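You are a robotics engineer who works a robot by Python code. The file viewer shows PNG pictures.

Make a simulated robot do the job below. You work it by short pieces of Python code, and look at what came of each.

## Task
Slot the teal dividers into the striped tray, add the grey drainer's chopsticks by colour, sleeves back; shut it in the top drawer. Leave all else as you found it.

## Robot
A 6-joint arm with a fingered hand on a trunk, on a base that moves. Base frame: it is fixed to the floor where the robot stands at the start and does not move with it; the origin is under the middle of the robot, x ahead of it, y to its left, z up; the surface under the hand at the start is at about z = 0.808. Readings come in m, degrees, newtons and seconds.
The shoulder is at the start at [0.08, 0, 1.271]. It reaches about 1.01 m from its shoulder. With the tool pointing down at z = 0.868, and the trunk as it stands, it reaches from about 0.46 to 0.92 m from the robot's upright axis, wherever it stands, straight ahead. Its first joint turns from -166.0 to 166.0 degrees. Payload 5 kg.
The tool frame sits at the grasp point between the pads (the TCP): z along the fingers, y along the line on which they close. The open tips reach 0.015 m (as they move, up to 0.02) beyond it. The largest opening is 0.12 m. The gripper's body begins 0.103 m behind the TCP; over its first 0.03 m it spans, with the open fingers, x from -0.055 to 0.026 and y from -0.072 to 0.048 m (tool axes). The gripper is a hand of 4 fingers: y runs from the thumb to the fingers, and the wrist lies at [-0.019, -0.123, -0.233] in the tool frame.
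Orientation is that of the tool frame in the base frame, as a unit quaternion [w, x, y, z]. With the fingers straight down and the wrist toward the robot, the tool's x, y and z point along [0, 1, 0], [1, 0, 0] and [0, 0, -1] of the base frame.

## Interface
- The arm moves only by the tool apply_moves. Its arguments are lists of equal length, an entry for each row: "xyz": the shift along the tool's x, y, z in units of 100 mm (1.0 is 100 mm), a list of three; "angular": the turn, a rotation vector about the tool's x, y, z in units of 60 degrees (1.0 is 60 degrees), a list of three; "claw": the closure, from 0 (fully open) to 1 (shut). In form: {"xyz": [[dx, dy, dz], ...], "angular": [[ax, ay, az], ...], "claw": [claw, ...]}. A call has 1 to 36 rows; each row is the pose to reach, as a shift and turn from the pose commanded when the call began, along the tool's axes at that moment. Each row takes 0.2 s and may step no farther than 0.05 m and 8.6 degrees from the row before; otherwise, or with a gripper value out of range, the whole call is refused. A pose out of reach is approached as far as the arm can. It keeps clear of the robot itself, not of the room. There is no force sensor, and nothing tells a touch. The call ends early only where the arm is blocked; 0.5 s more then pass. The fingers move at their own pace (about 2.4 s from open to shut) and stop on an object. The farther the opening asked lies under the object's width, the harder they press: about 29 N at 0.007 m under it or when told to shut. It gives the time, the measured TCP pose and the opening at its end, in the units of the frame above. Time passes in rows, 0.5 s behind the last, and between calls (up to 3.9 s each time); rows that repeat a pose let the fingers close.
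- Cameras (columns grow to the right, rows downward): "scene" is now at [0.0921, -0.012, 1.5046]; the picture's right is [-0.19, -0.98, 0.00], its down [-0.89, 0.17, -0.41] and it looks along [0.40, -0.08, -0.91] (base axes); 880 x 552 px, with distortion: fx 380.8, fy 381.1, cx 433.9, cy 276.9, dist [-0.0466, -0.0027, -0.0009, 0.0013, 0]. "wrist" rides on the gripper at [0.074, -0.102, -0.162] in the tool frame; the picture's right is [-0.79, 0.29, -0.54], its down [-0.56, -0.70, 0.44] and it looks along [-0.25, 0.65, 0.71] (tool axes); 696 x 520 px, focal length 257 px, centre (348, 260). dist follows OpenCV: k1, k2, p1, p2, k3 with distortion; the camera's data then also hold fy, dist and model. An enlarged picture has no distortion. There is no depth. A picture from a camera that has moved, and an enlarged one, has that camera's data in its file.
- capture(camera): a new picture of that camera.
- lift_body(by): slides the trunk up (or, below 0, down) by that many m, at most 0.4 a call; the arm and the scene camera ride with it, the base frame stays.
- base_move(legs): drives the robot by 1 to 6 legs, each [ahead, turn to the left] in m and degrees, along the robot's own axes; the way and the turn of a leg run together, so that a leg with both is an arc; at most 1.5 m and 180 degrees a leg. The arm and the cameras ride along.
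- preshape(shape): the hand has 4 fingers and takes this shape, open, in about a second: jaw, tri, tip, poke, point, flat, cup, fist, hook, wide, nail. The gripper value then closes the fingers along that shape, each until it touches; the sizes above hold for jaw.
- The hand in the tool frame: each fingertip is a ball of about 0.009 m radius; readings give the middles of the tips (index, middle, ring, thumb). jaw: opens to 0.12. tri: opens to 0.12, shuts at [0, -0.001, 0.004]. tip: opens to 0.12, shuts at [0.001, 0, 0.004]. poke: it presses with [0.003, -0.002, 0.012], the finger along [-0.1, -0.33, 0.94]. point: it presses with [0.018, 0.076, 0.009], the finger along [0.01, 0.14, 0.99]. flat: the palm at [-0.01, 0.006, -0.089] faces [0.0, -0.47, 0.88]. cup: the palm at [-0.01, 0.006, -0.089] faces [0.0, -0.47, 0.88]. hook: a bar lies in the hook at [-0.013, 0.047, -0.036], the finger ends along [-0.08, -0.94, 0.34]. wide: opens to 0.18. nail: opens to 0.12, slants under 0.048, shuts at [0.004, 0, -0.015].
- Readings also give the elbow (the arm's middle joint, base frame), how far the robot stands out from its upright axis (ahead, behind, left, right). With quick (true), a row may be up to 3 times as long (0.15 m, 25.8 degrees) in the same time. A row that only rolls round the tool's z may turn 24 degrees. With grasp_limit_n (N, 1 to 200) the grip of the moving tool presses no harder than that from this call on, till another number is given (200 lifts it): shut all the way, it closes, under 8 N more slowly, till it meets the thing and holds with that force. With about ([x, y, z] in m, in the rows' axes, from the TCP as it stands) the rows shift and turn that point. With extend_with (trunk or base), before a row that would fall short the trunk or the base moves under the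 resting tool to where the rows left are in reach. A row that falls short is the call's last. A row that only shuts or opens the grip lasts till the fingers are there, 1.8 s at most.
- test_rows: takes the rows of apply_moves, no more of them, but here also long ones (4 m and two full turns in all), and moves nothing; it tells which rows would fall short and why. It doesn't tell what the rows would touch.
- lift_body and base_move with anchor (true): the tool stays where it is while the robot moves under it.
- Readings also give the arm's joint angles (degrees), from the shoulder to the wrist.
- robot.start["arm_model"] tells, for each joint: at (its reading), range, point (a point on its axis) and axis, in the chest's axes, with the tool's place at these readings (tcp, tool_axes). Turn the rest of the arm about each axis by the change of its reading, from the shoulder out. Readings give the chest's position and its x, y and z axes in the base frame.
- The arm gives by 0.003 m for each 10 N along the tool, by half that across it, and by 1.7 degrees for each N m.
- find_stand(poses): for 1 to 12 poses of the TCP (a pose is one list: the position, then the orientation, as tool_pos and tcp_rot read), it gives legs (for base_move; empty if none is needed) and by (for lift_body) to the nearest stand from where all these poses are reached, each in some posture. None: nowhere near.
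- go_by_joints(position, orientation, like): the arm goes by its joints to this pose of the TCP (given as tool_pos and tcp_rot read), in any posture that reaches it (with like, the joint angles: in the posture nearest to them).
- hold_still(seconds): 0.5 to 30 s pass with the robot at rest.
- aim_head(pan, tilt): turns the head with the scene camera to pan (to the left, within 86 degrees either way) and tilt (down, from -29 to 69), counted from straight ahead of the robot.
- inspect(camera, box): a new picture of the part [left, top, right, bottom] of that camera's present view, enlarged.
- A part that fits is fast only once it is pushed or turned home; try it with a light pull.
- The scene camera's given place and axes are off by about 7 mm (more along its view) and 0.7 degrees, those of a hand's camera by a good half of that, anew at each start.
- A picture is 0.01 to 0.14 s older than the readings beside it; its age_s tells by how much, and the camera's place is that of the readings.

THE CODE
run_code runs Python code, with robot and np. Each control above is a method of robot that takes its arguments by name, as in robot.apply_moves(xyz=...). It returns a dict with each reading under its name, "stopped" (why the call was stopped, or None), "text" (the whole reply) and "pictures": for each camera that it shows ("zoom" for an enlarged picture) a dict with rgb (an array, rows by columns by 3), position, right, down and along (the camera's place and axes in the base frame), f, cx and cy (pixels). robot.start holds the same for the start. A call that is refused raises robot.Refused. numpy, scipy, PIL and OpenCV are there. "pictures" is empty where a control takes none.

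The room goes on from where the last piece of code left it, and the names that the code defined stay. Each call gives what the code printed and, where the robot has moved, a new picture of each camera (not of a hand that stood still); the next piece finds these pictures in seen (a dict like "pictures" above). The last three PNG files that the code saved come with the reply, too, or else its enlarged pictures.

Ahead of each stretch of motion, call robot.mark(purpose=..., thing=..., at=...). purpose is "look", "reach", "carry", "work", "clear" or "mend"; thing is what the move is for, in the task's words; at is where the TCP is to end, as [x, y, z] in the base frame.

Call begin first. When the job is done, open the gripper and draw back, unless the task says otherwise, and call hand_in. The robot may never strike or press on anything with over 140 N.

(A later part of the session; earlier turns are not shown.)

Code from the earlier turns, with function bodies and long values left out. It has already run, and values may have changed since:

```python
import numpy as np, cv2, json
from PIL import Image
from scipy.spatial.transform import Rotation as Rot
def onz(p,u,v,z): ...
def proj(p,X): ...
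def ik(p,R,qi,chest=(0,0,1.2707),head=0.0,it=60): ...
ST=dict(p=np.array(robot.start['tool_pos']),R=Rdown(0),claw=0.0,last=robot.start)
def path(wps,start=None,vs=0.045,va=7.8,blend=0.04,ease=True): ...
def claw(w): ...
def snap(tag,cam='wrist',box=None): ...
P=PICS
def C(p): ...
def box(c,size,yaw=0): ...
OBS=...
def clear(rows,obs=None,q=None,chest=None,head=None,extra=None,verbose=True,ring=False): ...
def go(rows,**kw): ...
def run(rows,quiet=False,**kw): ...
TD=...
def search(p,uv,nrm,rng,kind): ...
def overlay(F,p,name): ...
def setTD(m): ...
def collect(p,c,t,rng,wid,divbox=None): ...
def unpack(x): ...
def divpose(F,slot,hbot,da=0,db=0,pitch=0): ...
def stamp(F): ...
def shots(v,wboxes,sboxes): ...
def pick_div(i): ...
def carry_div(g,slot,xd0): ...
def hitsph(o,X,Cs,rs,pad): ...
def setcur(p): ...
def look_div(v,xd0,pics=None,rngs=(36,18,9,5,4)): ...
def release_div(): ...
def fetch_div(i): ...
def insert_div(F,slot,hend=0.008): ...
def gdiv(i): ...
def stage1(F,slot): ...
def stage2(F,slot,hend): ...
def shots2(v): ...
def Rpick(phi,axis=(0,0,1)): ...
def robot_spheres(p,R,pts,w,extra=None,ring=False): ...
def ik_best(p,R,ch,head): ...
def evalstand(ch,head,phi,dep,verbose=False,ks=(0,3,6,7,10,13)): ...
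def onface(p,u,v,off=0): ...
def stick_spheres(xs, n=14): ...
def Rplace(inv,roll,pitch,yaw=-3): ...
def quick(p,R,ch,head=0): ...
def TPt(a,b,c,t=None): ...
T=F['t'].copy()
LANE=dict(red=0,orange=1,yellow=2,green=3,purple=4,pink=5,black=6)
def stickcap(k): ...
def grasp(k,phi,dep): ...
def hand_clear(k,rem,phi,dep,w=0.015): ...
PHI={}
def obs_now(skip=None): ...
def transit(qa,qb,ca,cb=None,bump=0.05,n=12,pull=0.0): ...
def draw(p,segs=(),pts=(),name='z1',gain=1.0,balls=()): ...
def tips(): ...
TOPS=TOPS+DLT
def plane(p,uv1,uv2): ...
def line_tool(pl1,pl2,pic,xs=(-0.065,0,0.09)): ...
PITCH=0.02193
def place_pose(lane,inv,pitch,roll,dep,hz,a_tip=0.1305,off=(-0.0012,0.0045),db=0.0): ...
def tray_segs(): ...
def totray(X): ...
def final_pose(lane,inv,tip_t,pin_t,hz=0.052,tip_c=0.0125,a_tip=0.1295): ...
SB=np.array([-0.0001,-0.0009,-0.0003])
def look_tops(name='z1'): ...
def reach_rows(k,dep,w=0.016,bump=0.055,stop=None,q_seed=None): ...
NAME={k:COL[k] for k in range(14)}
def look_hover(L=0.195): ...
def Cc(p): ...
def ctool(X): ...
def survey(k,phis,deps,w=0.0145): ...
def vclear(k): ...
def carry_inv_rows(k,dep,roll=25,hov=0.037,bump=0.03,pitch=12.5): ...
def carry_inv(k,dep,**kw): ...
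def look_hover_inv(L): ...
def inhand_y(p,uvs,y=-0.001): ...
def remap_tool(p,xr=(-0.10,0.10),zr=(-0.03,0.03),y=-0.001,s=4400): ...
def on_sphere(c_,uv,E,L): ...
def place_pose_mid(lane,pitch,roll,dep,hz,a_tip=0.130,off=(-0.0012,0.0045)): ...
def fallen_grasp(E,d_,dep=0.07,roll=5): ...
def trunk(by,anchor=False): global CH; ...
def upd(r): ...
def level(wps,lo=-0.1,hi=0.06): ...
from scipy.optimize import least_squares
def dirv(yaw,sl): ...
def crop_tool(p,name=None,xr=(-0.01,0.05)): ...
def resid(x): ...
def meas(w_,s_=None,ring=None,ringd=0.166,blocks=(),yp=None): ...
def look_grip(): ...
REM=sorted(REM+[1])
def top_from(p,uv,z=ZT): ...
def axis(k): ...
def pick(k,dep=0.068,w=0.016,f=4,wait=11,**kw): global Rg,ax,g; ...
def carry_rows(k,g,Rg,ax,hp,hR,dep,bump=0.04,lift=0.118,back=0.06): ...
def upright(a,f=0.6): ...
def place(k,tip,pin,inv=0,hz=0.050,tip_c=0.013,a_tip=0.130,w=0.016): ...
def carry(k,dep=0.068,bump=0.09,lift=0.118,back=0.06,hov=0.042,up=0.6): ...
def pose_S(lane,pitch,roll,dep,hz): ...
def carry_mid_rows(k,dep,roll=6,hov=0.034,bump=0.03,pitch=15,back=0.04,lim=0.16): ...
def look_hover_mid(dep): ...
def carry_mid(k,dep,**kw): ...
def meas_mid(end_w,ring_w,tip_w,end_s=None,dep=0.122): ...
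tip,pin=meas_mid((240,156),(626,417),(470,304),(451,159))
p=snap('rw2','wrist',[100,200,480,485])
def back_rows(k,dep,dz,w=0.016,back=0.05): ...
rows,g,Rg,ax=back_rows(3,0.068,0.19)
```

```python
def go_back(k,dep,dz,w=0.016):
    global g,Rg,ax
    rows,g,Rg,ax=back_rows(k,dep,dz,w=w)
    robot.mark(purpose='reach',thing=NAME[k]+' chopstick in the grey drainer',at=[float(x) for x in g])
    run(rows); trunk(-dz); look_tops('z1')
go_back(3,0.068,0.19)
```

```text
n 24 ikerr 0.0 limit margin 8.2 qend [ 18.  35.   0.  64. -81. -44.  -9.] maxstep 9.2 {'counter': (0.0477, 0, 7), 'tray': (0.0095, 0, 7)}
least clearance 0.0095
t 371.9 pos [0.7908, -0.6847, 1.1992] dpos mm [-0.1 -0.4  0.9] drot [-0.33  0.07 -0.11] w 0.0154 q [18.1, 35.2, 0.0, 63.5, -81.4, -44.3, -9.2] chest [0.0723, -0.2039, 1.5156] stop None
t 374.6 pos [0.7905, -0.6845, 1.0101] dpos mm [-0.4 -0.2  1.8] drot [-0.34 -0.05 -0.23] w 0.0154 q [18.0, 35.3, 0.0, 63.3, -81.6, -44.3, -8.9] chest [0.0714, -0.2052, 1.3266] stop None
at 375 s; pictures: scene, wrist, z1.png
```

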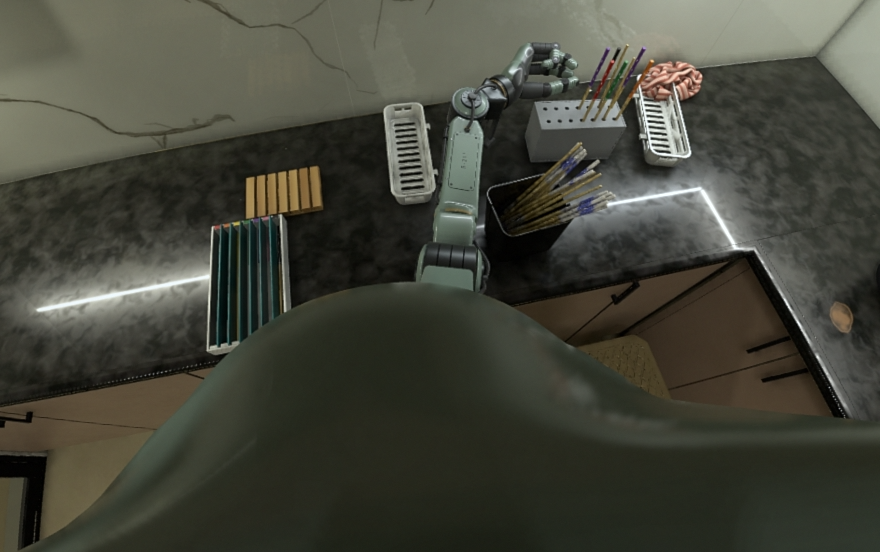

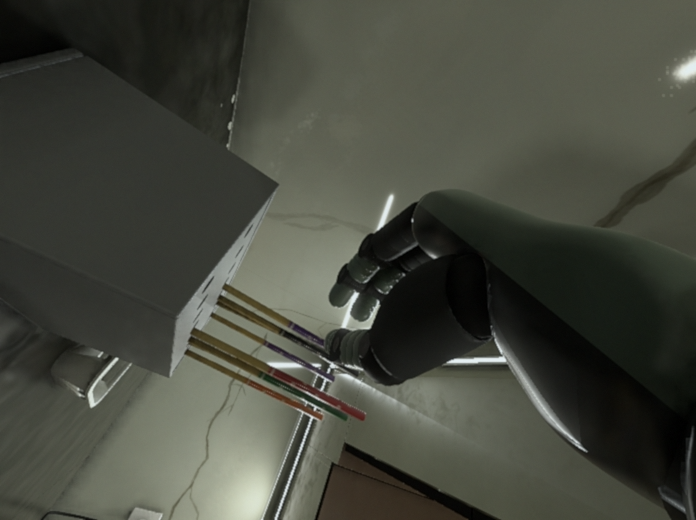

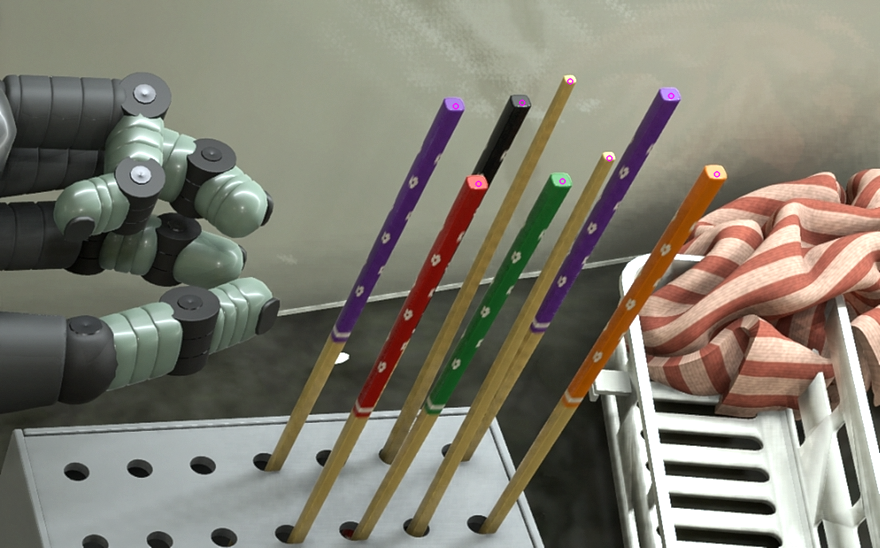

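```python
def pick_near(k,dep=0.068,w=0.016,f=4,wait=11):
    global g,Rg,ax
    g,Rg,ax=grasp(k,PHI[k],dep)
    rows=path([(g-Rg[:,2]*0.024,Rg,claw(w),0.025),(g,Rg,claw(w),0.014)])
    e,b,qs=clear(rows,obs=obs_now(k)); assert e<1e-3 and min(v[0] for v in b.values())>0.001
    r=run(rows+[(g,Rg,claw(w))],grasp_limit_n=f)
    c0_=C(snap('tmp','scene')); u,v=proj(c0_,ST['mp'])[0]
    snap('ps','scene',[u-45,v-42,u+55,v+38]); snap('pw','wrist',[280,270,380,345])
    r=run([(g,Rg,1.0)]*(1+wait)); print(r['fingertips'])
    look_grip()
pick_near(3)
```

```text
n 5 ikerr 0.0 limit margin 57.9 qend [ 23.  37.   0.  60. -81. -39.  -8.] maxstep 1.6 {'holder': (0.0444, 4, 'arm7'), 'st4': (0.0144, 4, 7), 'st5': (0.0313, 4, 7), 'st10': (0.0047, 4, 19), 'st11': (0.0208, 4, 18), 'st12': (0.037, 4, 18)}
t 376.2 pos [0.7808, -0.7317, 1.0076] dpos mm [0.2 1.5 1. ] drot [-0.27  0.01 -0.16] w 0.0154 q [22.5, 37.1, 0.0, 59.8, -82.1, -39.6, -7.4] chest [0.0715, -0.2053, 1.3266] stop None
t 379.1 pos [0.7809, -0.7317, 1.0075] dpos mm [0.3 1.5 0.9] drot [-0.27  0.01 -0.16] w 0.0018 q [22.5, 37.1, 0.0, 59.8, -82.2, -39.6, -7.3] chest [0.0716, -0.2053, 1.3266] stop None
[[0.0117, 0.0103, 0.0048], [-0.0114, 0.0097, 0.0043], [-0.0321, -0.0072, -0.0733], [0.0002, -0.0119, 0.0046]]
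at 379 s; pictures: scene, wrist, z1.png, z2.png
```

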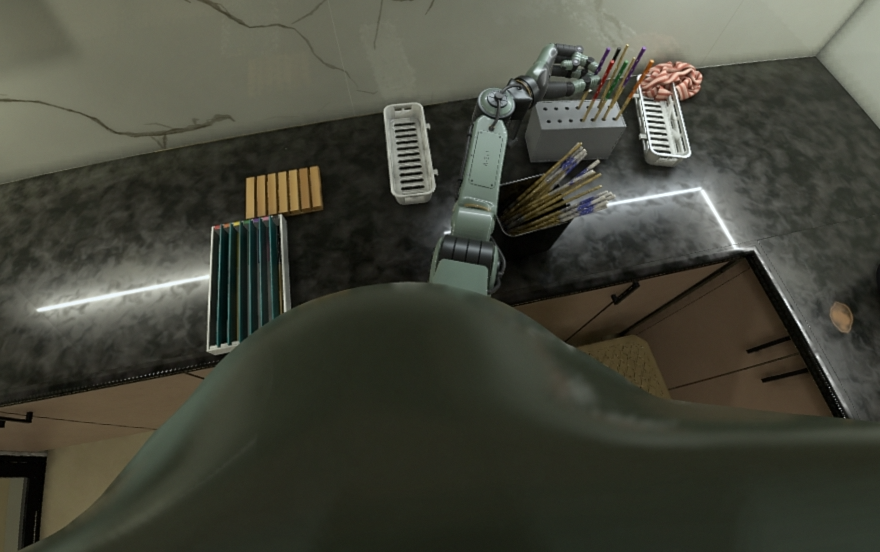

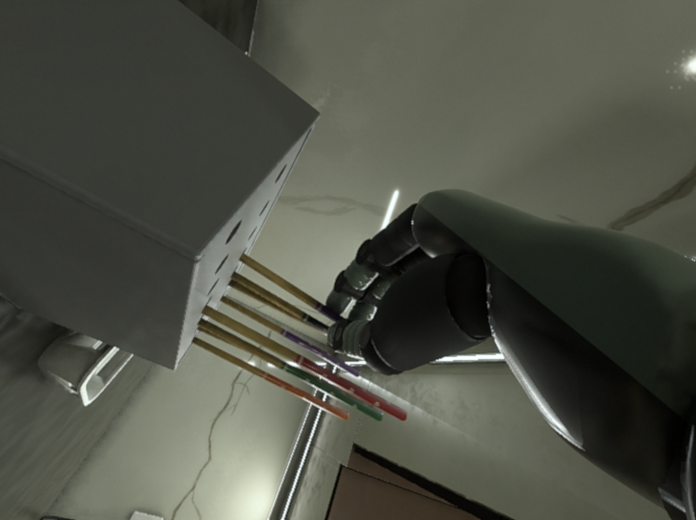

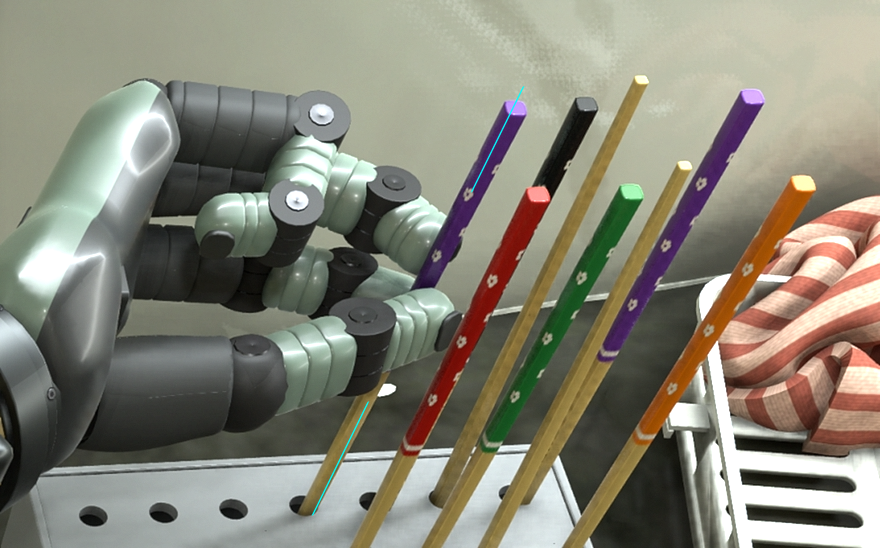

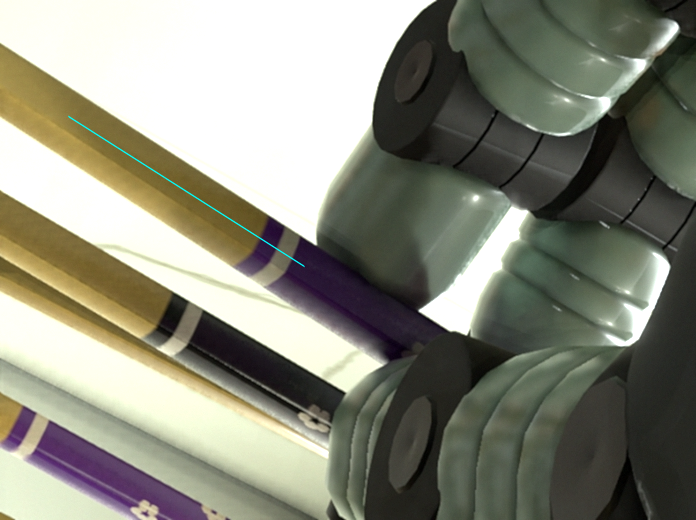

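```python
ST['p']=ST['p']+np.array([0,0,0.0014]); g=g+np.array([0,0,0.0014])
carry(3,up=0.6)
```

```text
n 24 ikerr 0.0 limit margin 11.1 qend [ -21.   21.    0.  107.   31. -102.  -59.] maxstep 6.6 {'tray': (0.0151, 23, 49), 'drainer': (0.0146, 0, 49), 'st10': (0.0474, 0, 42)}
t 385.5 pos [0.6352, 0.0552, 0.9057] dpos mm [-1.2  0.4 -1.6] drot [-0.02  0.05  0.06] w 0.0008 q [-20.9, 21.1, 0.0, 106.7, 31.4, -101.8, -58.6] chest [0.0716, -0.205, 1.3267] stop None
[[0.0117, 0.0103, 0.0048], [-0.0114, 0.0097, 0.0043], [-0.0321, -0.0072, -0.0733], [0.0008, -0.0115, 0.0042]]
pred [[349. 242.]] [[405. 435.]] [[261. 253.]]
at 386 s; pictures: scene, wrist, z1.png, z2.png, z3.png
```

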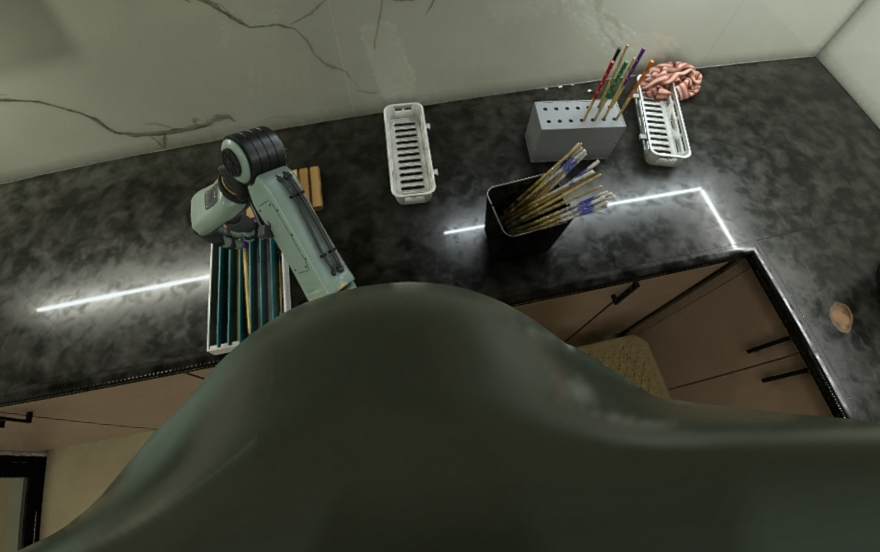

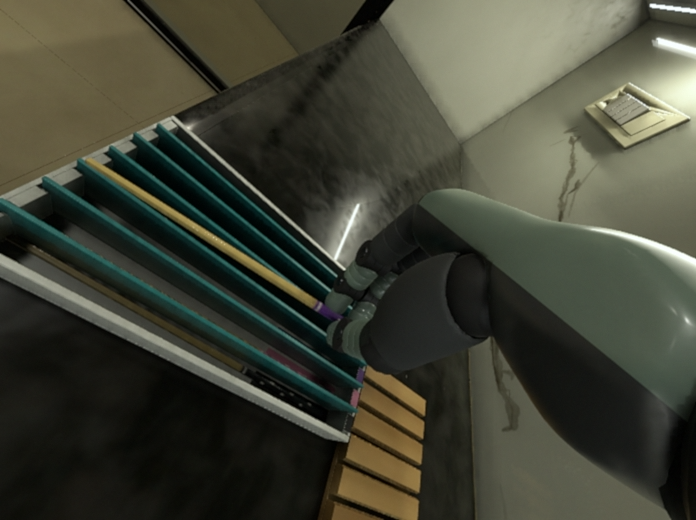

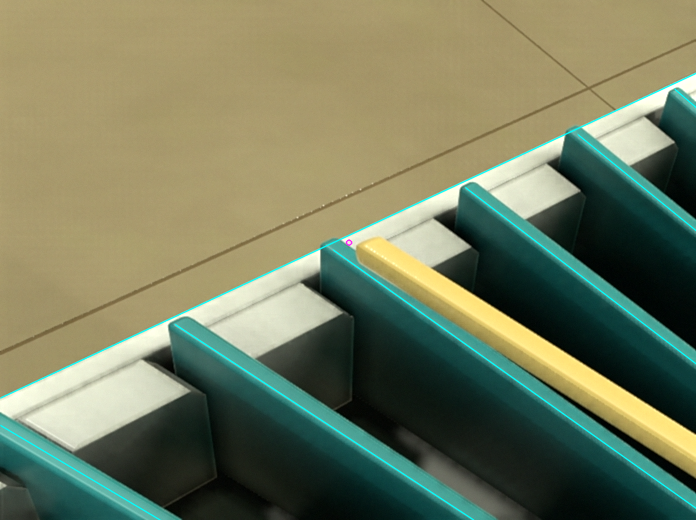

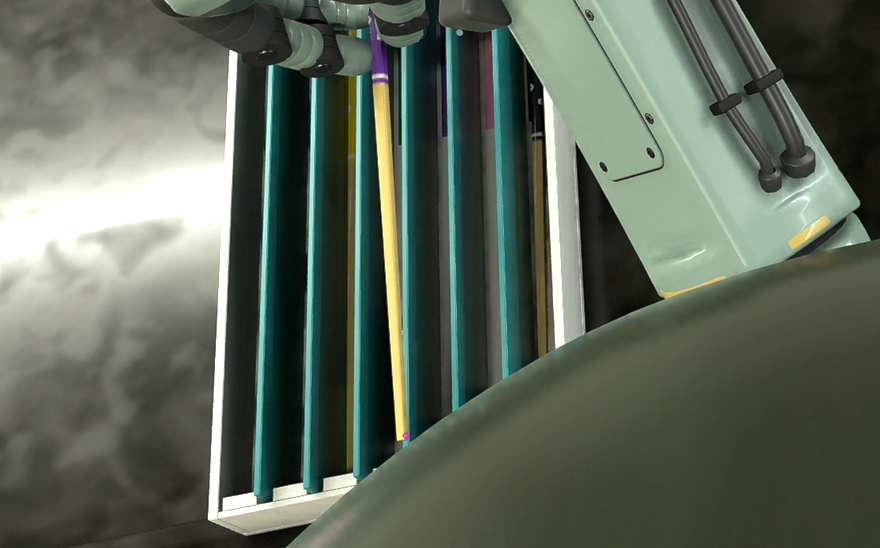

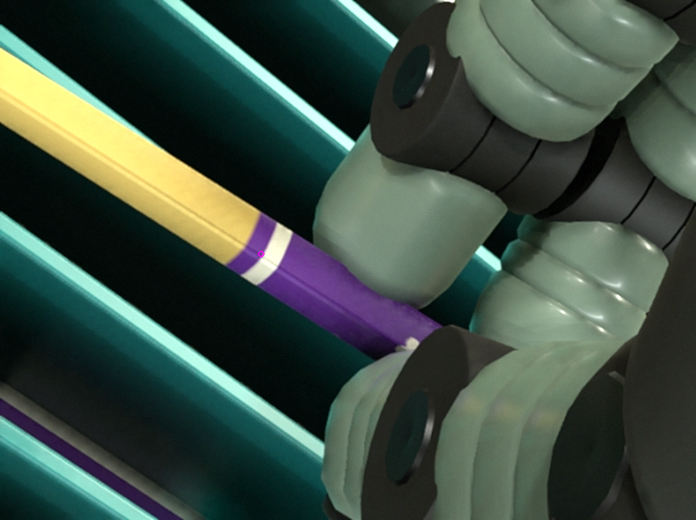

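```python
REFT=dict(P['tops']); REFUV={j:proj(C(REFT),TOPS[j]-SB)[0] for j in REM}
def check_tops():
    p=look_tops('zt'); out={}
    for j in REM:
        u,v=np.round(REFUV[j]).astype(int); t=REFT['rgb'][v-14:v+12,u-16:u+14].astype(np.float32)
        pu,pv=proj(C(p),TOPS[j]-SB)[0]; u2,v2=int(round(pu)),int(round(pv))
        s=p['rgb'][v2-39:v2+37,u2-41:u2+39].astype(np.float32); m=cv2.matchTemplate(s,t,cv2.TM_CCOEFF_NORMED); _,mx,_,(a_,b_)=cv2.minMaxLoc(m)
        out[j]=(round(float(a_-25+u2-pu-(u-REFUV[j][0])),1),round(float(b_-25+v2-pv-(v-REFUV[j][1])),1),round(mx,2))
    print('tops shift px',out); return all(abs(a_)<2.6 and abs(b_)<2.6 and m_>0.8 for a_,b_,m_ in out.values())
tip,pin=meas((361,253),(402,440),(244,240),blocks=[(352,401)])
r=place(3,tip,pin); draw(P['rw'],[],[],'z3',1.8)
assert check_tops()
pick(10)
```

```text
tri tip tray [-131.8  -14.7   52.3] tool [194.5   2.4  10.8] res 0.2
wrist tip tray [-131.2  -15.6   53.5] tool [193.8   1.5   9.8] ring [28.1 -0.4  5.3] pin [ 0.  -0.8  4.5]
block floor corner [-134.8  -12.1    3.9]
hz 0.0531 [-0.4  0.3  1.7] [(-131, -17, 51), (-130, -20, 45), (-130, -22, 34), (-130, -22, 23), (-130, -22, 16), (-130, -22, 13)]
n 8 ikerr 0.0 limit margin 13.0 qend [-20.  19.   0. 102.  32. -98. -63.] maxstep 1.4 {'counter': (0.04, 7, 0), 'tray': (0.0015, 7, 0)}
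t 388.6 pos [0.6363, 0.0536, 0.8653] dpos mm [-1.9 -0.3 -1.2] drot [-0.06 -0.01  0.24] w 0.0158 q [-20.5, 19.3, 0.0, 102.1, 31.5, -97.6, -63.5] chest [0.0715, -0.2055, 1.3267] stop None
tops shift px {4: (-0.4, -0.0, 1.0), 5: (-0.4, 0.0, 0.99), 6: (-0.4, 0.0, 1.0), 10: (-0.4, -0.1, 1.0), 11: (-0.4, -0.0, 1.0), 12: (-0.4, -0.0, 1.0), 13: (-0.4, 0.0, 1.0)}
n 25 ikerr 0.0 limit margin 13.7 qend [ 24.  30.   0.  71. -76. -39. -15.] maxstep 8.9 {'counter': (0.0481, 0, 0), 'tray': (0.0096, 0, 0), 'basket': (0.0408, 10, 0), 'holder': (0.0344, 24, 34), 'hs0': (0.0452, 24, 34), 'st4': (0.0189, 24, 7), 'st5': (0.0402, 24, 0), 'st11': (0.0171, 24, 0), 'st12': (0.0349, 24, 7)}
t 394.3 pos [0.7419, -0.7247, 1.0052] dpos mm [-0.2 -0.4 -1.4] drot [ 0.1   0.   -0.08] w 0.0148 q [23.4, 30.4, 0.0, 71.1, -76.4, -39.6, -15.3] chest [0.0716, -0.2053, 1.3266] stop None
t 397.3 pos [0.7419, -0.7246, 1.0051] dpos mm [-0.2 -0.3 -1.5] drot [ 0.18  0.28 -0.01] w 0.0008 q [23.4, 30.4, 0.0, 71.1, -76.4, -39.6, -15.3] chest [0.0716, -0.2053, 1.3266] stop None
[[0.0124, 0.009, 0.0049], [-0.0116, 0.0089, 0.0049], [-0.0328, -0.0063, -0.0741], [0.0003, -0.0114, 0.004]]
at 397 s; pictures: scene, wrist, zt.png, z1.png, z2.png
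```

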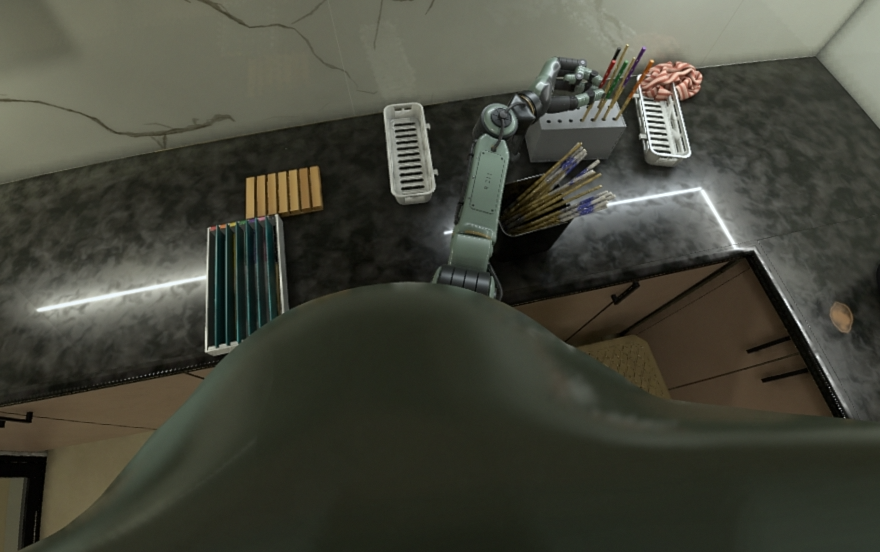

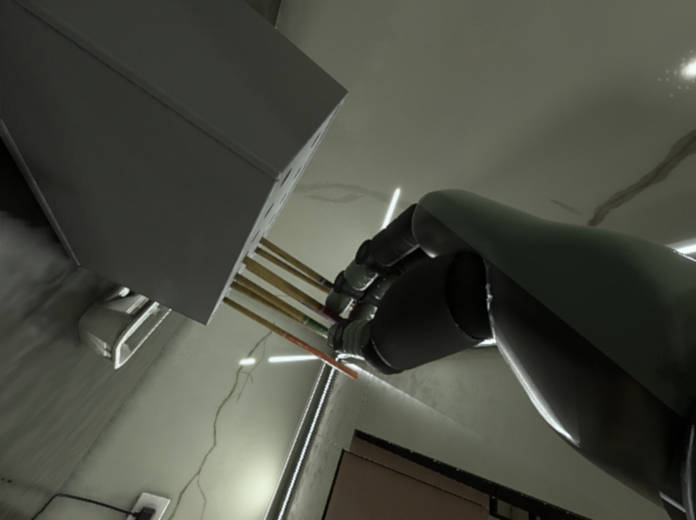

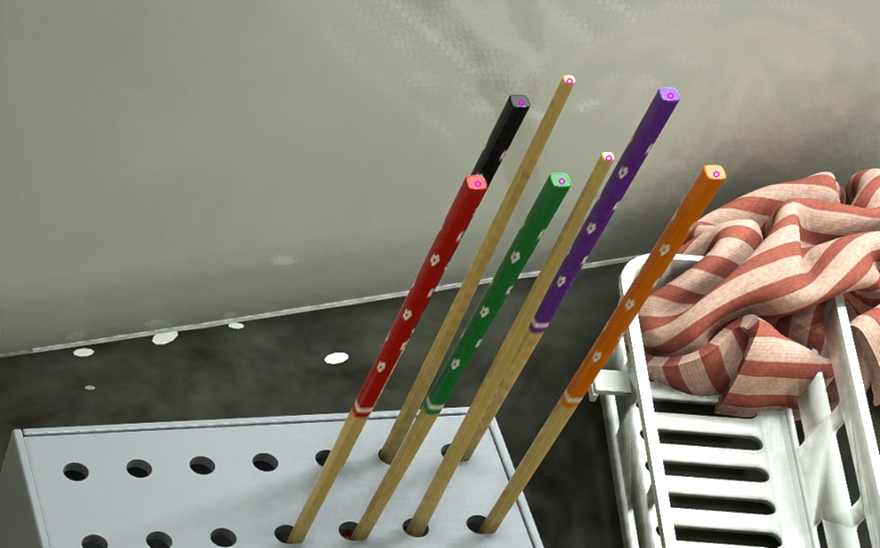

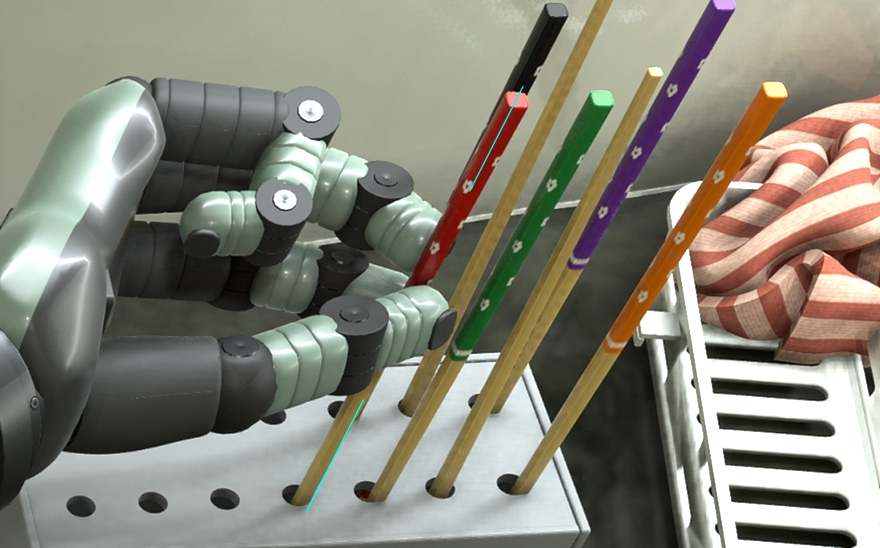

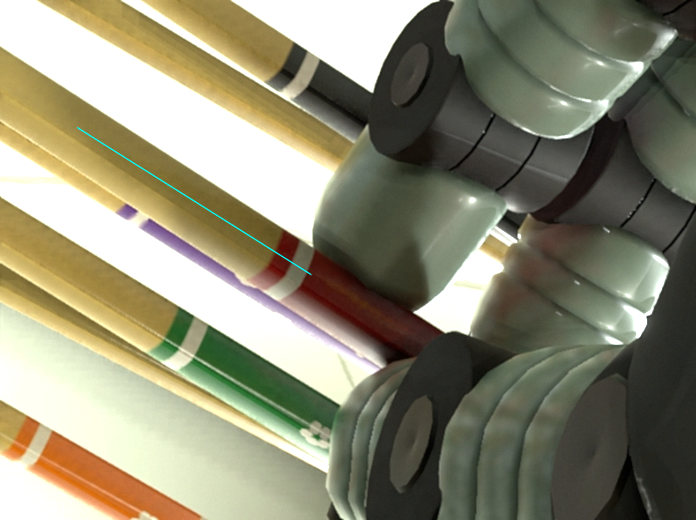

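```python
p=snap('tr1','scene',[150,195,410,360]); draw(p,tray_segs(),[],'z1',1.8)
draw(P['rw'],tray_segs(),[],'z2',1.8)
draw(p,[],[],'z3',2.5)
```

```text
(pics, t0, xd0=None, placed=(), rngs=(18, 8, 4), verbose=True, freetray=True)
at 397 s; pictures: z1.png, z2.png, z3.png
```

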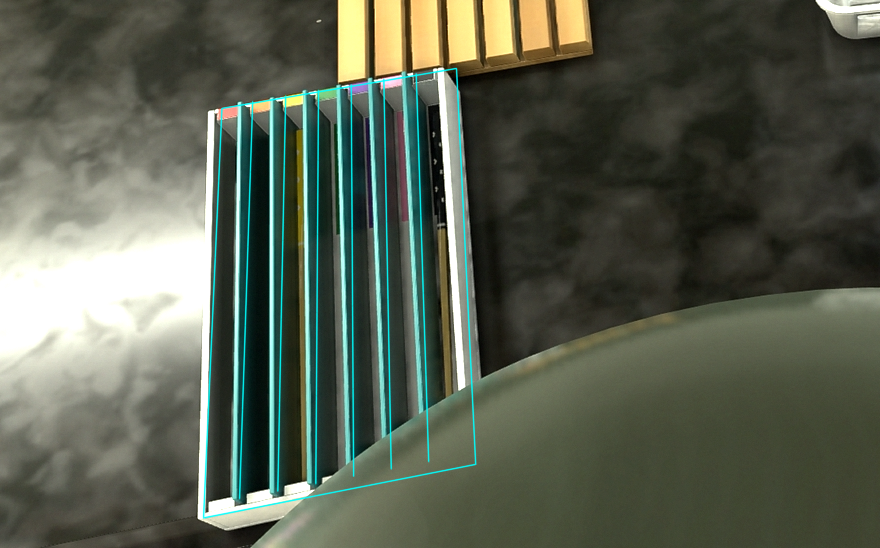

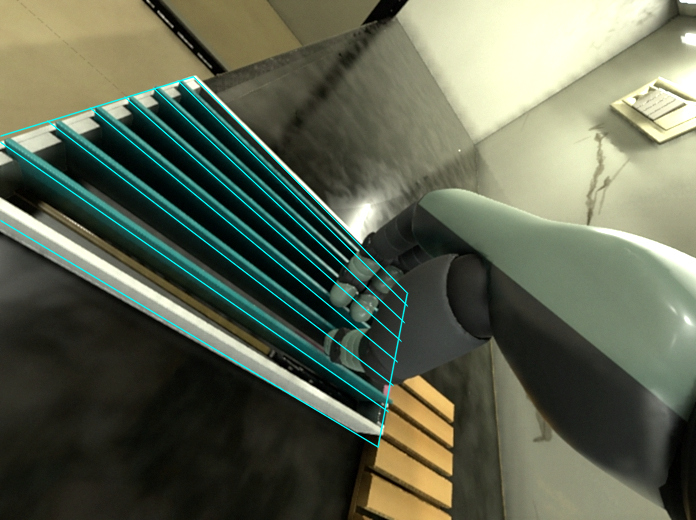

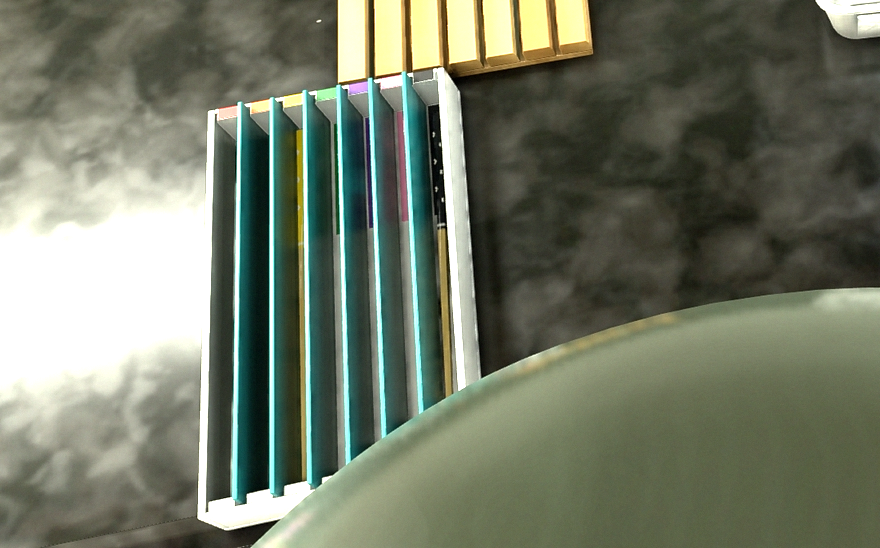

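```python
def fitT(obs,T0,verbose=True):
    def res(t): return np.concatenate([(proj(c_,TPt(*l,t=t))[0]-uv)/s for c_,l,uv,s in obs])
    s=least_squares(res,T0,x_scale=1e-3)
    if verbose: print('T',s.x[:2].round(4),np.degrees(s.x[2]).round(2),'res',s.fun.round(1))
    return s.x
DV=lambda i,sg:(sg*0.1395,(2.5-i)*PITCH,0.0396)
cs=C(P['tr1'])
ob=[(cs,DV(i,1),uv,1) for i,uv in enumerate([(241,102),(273,97),(306,91),(340,86),(373,79),(406,73)])]+[(cs,DV(i,-1),uv,1) for i,uv in enumerate([(236,497),(274,492),(313,487)])]
ob+=[(cs,(0.1445,0.0795,0.0317),(209,110),1),(cs,(0.1445,-0.0795,0.0317),(446,68),1),(cs,(-0.1445,0.0795,0.0317),(198,519),1)]
Ts=fitT(ob,T); print('old',T[:2],np.degrees(T[2]))
# same fit on the picture from before the nudge gives the scene camera's offset
cs0=C(P['hs']); ob0=[(cs0,DV(i,-1),uv,1) for i,uv in enumerate([(257,495),(307,487),(358,478)])]+[(cs0,(-0.1445,0.0795,0.0317),(209,519),1)]
print([(totray(onz(c_,*uv,TD['z0']+l[2]))-l).round(4) for c_,l,uv,s in ob0])
p=P['rw']; q_=snap('tmp'); cw=Cc(p)
Image.fromarray(np.clip(p['rgb'][60:460,0:460]*1.8,0,255).astype(np.uint8)).resize((920,800),Image.LANCZOS).save('z1.png')
```

```text
T [0.5807 0.0825] -1.59 res [ 0.2  1.9  1.3  0.8  1.2  0.7 -0.1 -0.4 -0.5  0.6 -1.1  0.6 -0.7  1.9 -0.5 -1.2 -1.5 -4.3  1.4  0.8 -0.8 -0.6  1.3  0.5]
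old [0.5799 0.0778] -2.63378645401823
[array([ 0.0002, -0.0006, -0.    ]), array([-0.0006, -0.0003, -0.    ]), array([-0.0011, -0.0006, -0.    ]), array([ 0.0013, -0.0005, -0.    ])]
at 397 s; pictures: z1.png
```

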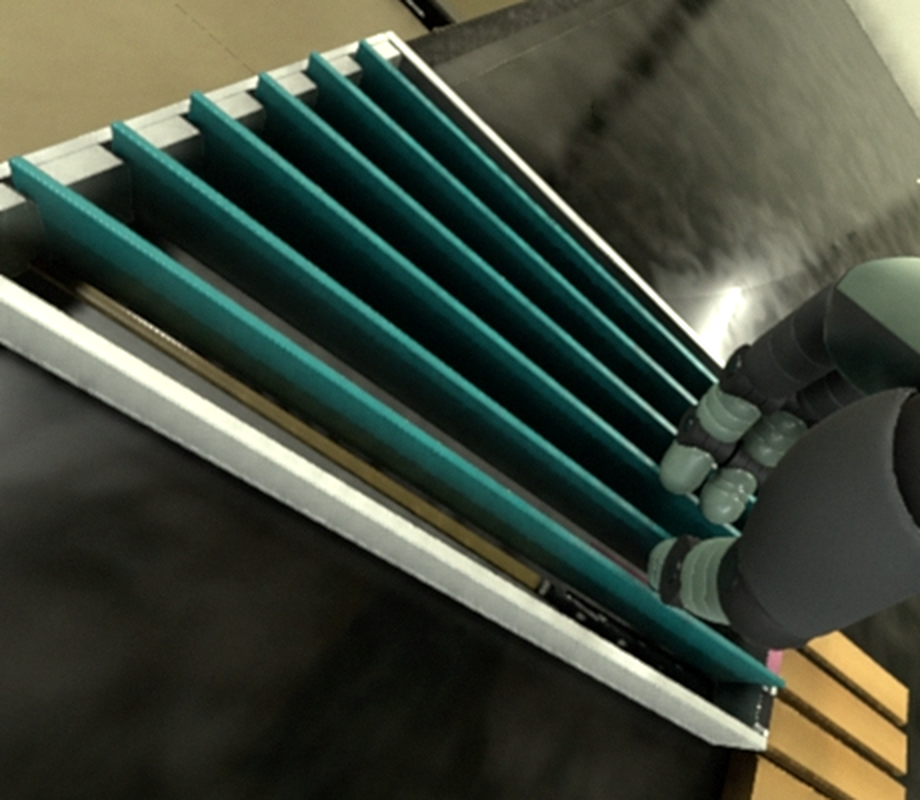

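```python
T=Ts+np.array([0,0.0005,0])
def set_tray_obs(): OBS['tray']=box([T[0],T[1],0.828],[0.29,0.16,0.041],np.degrees(T[2]))
set_tray_obs()
def place(k,tip,pin,inv=0,hz=0.050,tip_c=0.014,a_tip=0.130,w=0.016,LOW=0.0445):
    fp,fR=final_pose(LANE[NAME[k]],inv,tip,pin,hz=hz,tip_c=tip_c,a_tip=a_tip)
    for it in range(3):
        low=min(totray(fp+fR@np.array(f))[2]-0.009 for f in ([0.012,0.009,0.0052],[-0.0115,0.009,0.005],[0,-0.012,0.0038],[0.011,0.017,0.0052],[-0.012,0.017,0.005],[0,-0.018,0.0038]))
        if low<LOW: hz+=LOW-low; fp,fR=final_pose(LANE[NAME[k]],inv,tip,pin,hz=hz,tip_c=tip_c,a_tip=a_tip)
    mid=fp+np.array([0,0,0.049-tip_c])
    rows=path([(mid,fR,1,0.010),(fp,fR,1,0.013)],va=3.5)
    print('hz',round(hz,4),np.degrees(Rot.from_matrix(fR@ST['R'].T).as_rotvec()).round(1),[tuple((totray(p_+R_@np.array(tip))*1e3).round().astype(int).tolist()) for p_,R_,c_ in rows])
    r=go(rows+[(fp,fR,1),(fp,fR,claw(w))],obs=obs_now())
    p=snap('rw');draw(p,tray_segs(),[],'z3',1.8)
    return r
carry(10,up=0.6)
```

```text
n 26 ikerr 0.0 limit margin 17.1 qend [-30.  26.   0.  99.  27. -96. -54.] maxstep 5.4 {'tray': (0.0151, 25, 49), 'drainer': (0.0128, 0, 49)}
t 404.2 pos [0.6395, 0.1498, 0.9043] dpos mm [-0.6  1.1 -3. ] drot [-0.09  0.18 -0.18] w 0.0007 q [-30.7, 26.2, 0.0, 98.2, 26.7, -95.4, -53.8] chest [0.0716, -0.2051, 1.3266] stop None
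[[0.0124, 0.009, 0.0049], [-0.0117, 0.0094, 0.0049], [-0.0328, -0.0063, -0.0741], [0.0003, -0.0114, 0.004]]
pred [[348. 243.]] [[409. 435.]] [[252. 245.]]
at 404 s; pictures: scene, wrist, z1.png, z2.png, z3.png
```

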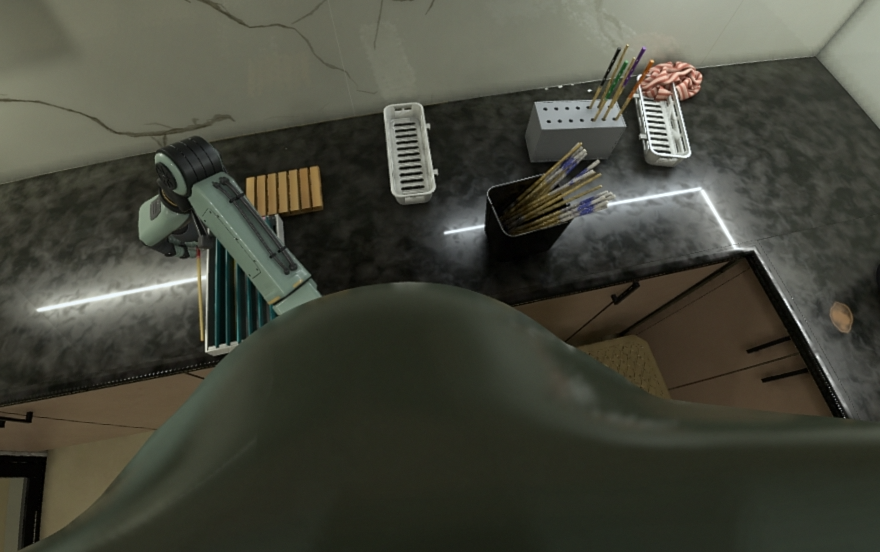

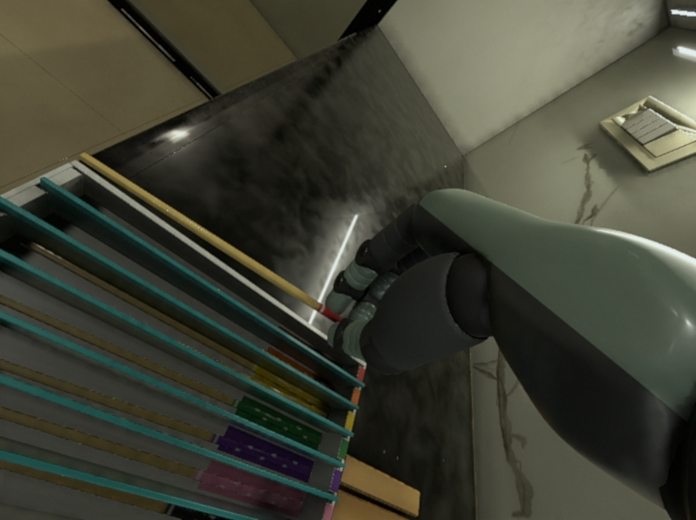

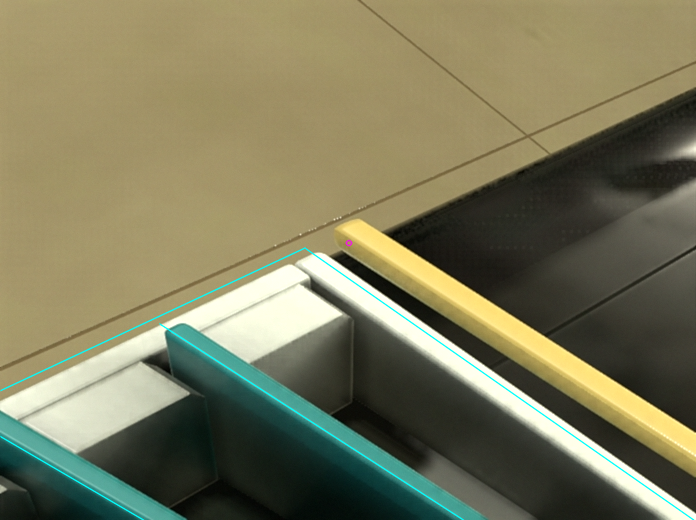

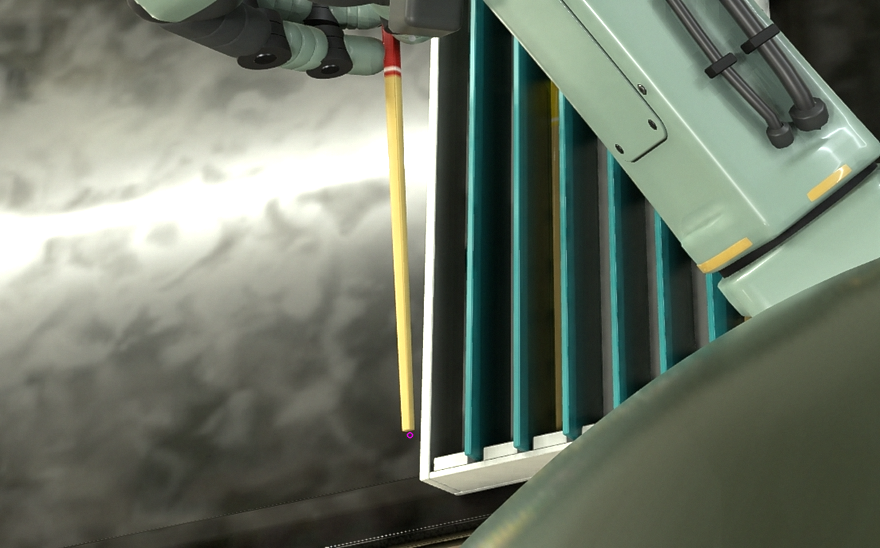

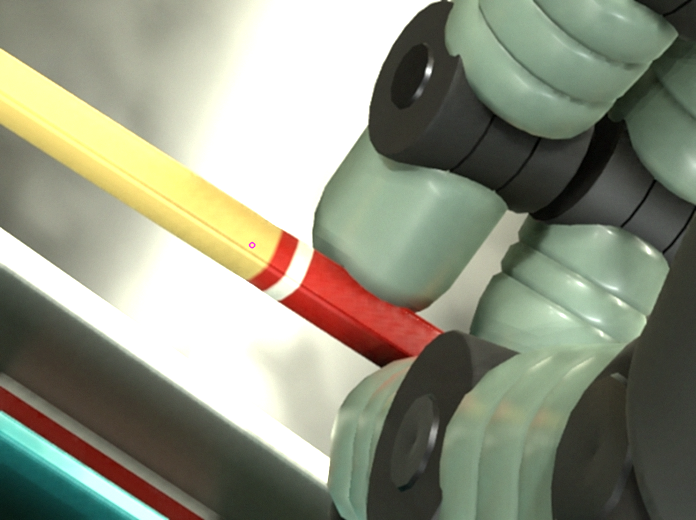

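```python
ST['p']=ST['p']-np.array([0,0,0.001])
for t_ in ('hw','hr'): P[t_]['cp']=ST['p'].copy()
tip,pin=meas((339,235),(408,430),(266,256),blocks=[(352,403),(216,479)])
for k in (4,11): print(k,[round(float(hand_clear(k,REM,ph,0.068,0.016)),4) for ph in (-104,-102,-100)])
r=place(10,tip,pin)
assert check_tops()
```

```text
tri tip tray [-130.6   68.7   60.7] tool [191.6  -1.9   1.8] res 0.6
wrist tip tray [-129.2   66.6   63.4] tool [189.7  -4.   -0.6] ring [24.  -1.5  4.5] pin [ 0.  -1.1  5.2]
block floor corner [-134.3   74.9    3.9]
block floor corner [-134.5   52.9    3.9]
4 [0.0065, 0.0058, 0.005]
11 [-0.0017, -0.0006, 0.0005]
hz 0.0565 [-0.2 -3.7  0.4] [(-130, 67, 59), (-130, 66, 51), (-130, 66, 38), (-130, 66, 26), (-130, 66, 17), (-130, 66, 14)]
n 8 ikerr 0.0 limit margin 19.9 qend [-31.  22.   0.  98.  25. -89. -58.] maxstep 1.7 {'counter': (0.0433, 7, 0), 'tray': (0.0049, 6, 0)}
t 407.6 pos [0.6376, 0.1494, 0.8698] dpos mm [ 0.3  1.  -0.6] drot [ 0.1   0.1  -0.13] w 0.0167 q [-31.5, 21.9, 0.0, 98.2, 24.9, -88.8, -57.7] chest [0.0716, -0.2051, 1.3266] stop None
tops shift px {4: (-0.3, -0.5, 0.98), 5: (-0.3, -0.5, 0.98), 6: (-0.3, -0.5, 0.98), 11: (-0.3, -0.5, 0.98), 12: (-0.3, -0.5, 0.98), 13: (-0.3, -0.5, 0.99)}
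at 408 s; pictures: scene, wrist, z3.png, zt.png
```

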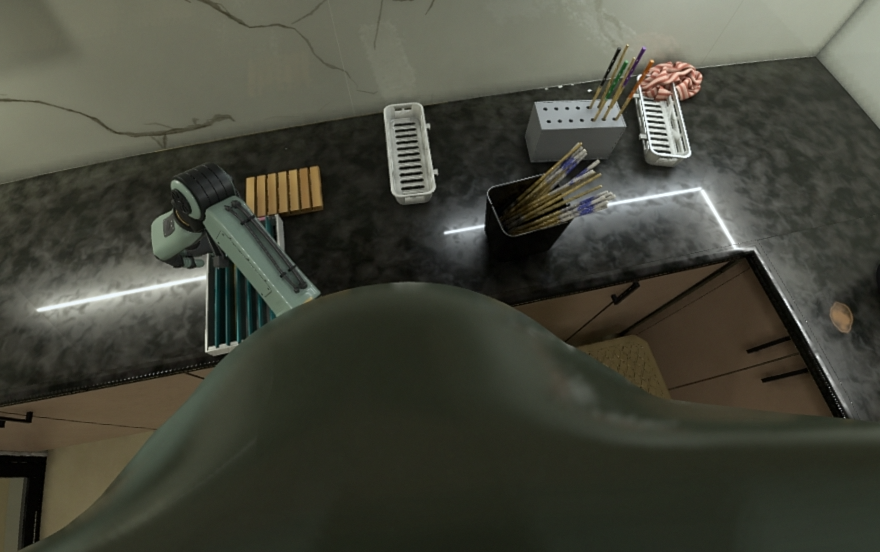

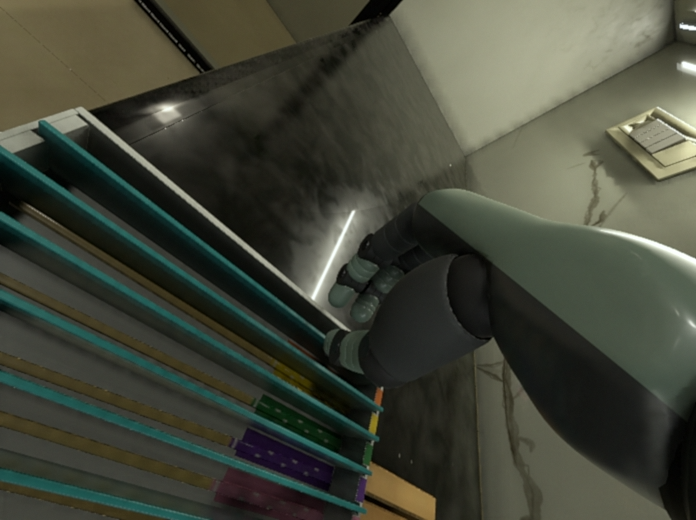

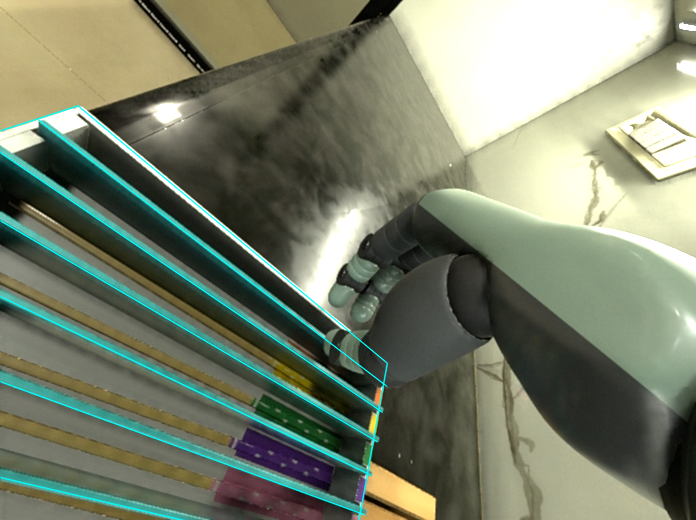

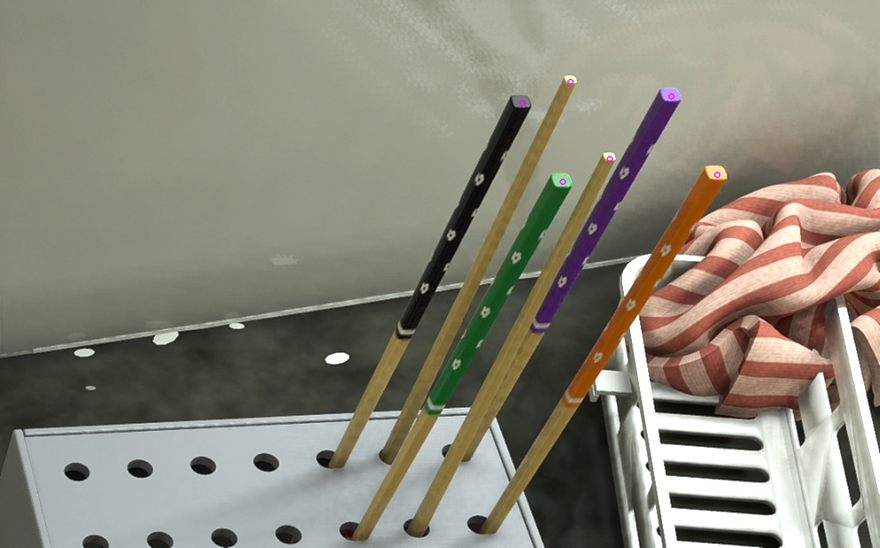

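```python
ZG=0.0032
pick(4)
```

```text
n 28 ikerr 0.0 limit margin 21.9 qend [ 25.  38.   0.  57. -85. -37.  -5.] maxstep 7.9 {'tray': (0.0129, 0, 0), 'holder': (0.0415, 25, 'arm7'), 'drainer': (0.0389, 27, 34), 'st5': (0.0087, 27, 7), 'st6': (0.039, 27, 7), 'st11': (0.0066, 27, 19), 'st12': (0.0155, 27, 18), 'st13': (0.0445, 27, 18)}
t 413.6 pos [0.7772, -0.7556, 1.0068] dpos mm [0.9 1.8 0.3] drot [0.05 0.25 0.16] w 0.0167 q [24.7, 38.3, 0.0, 56.9, -84.4, -37.0, -5.3] chest [0.0715, -0.2053, 1.3266] stop None
t 417.0 pos [0.7773, -0.7555, 1.0067] dpos mm [1.  1.9 0.2] drot [-0.06  0.26  0.05] w 0.0018 q [24.7, 38.3, 0.0, 56.9, -84.4, -37.0, -5.3] chest [0.0716, -0.2054, 1.3266] stop None
[[0.0105, 0.0078, 0.0048], [-0.0114, 0.0088, 0.005], [-0.0328, -0.0054, -0.0743], [-0.0001, -0.0125, 0.0042]]
at 417 s; pictures: scene, wrist, z1.png, z2.png
```

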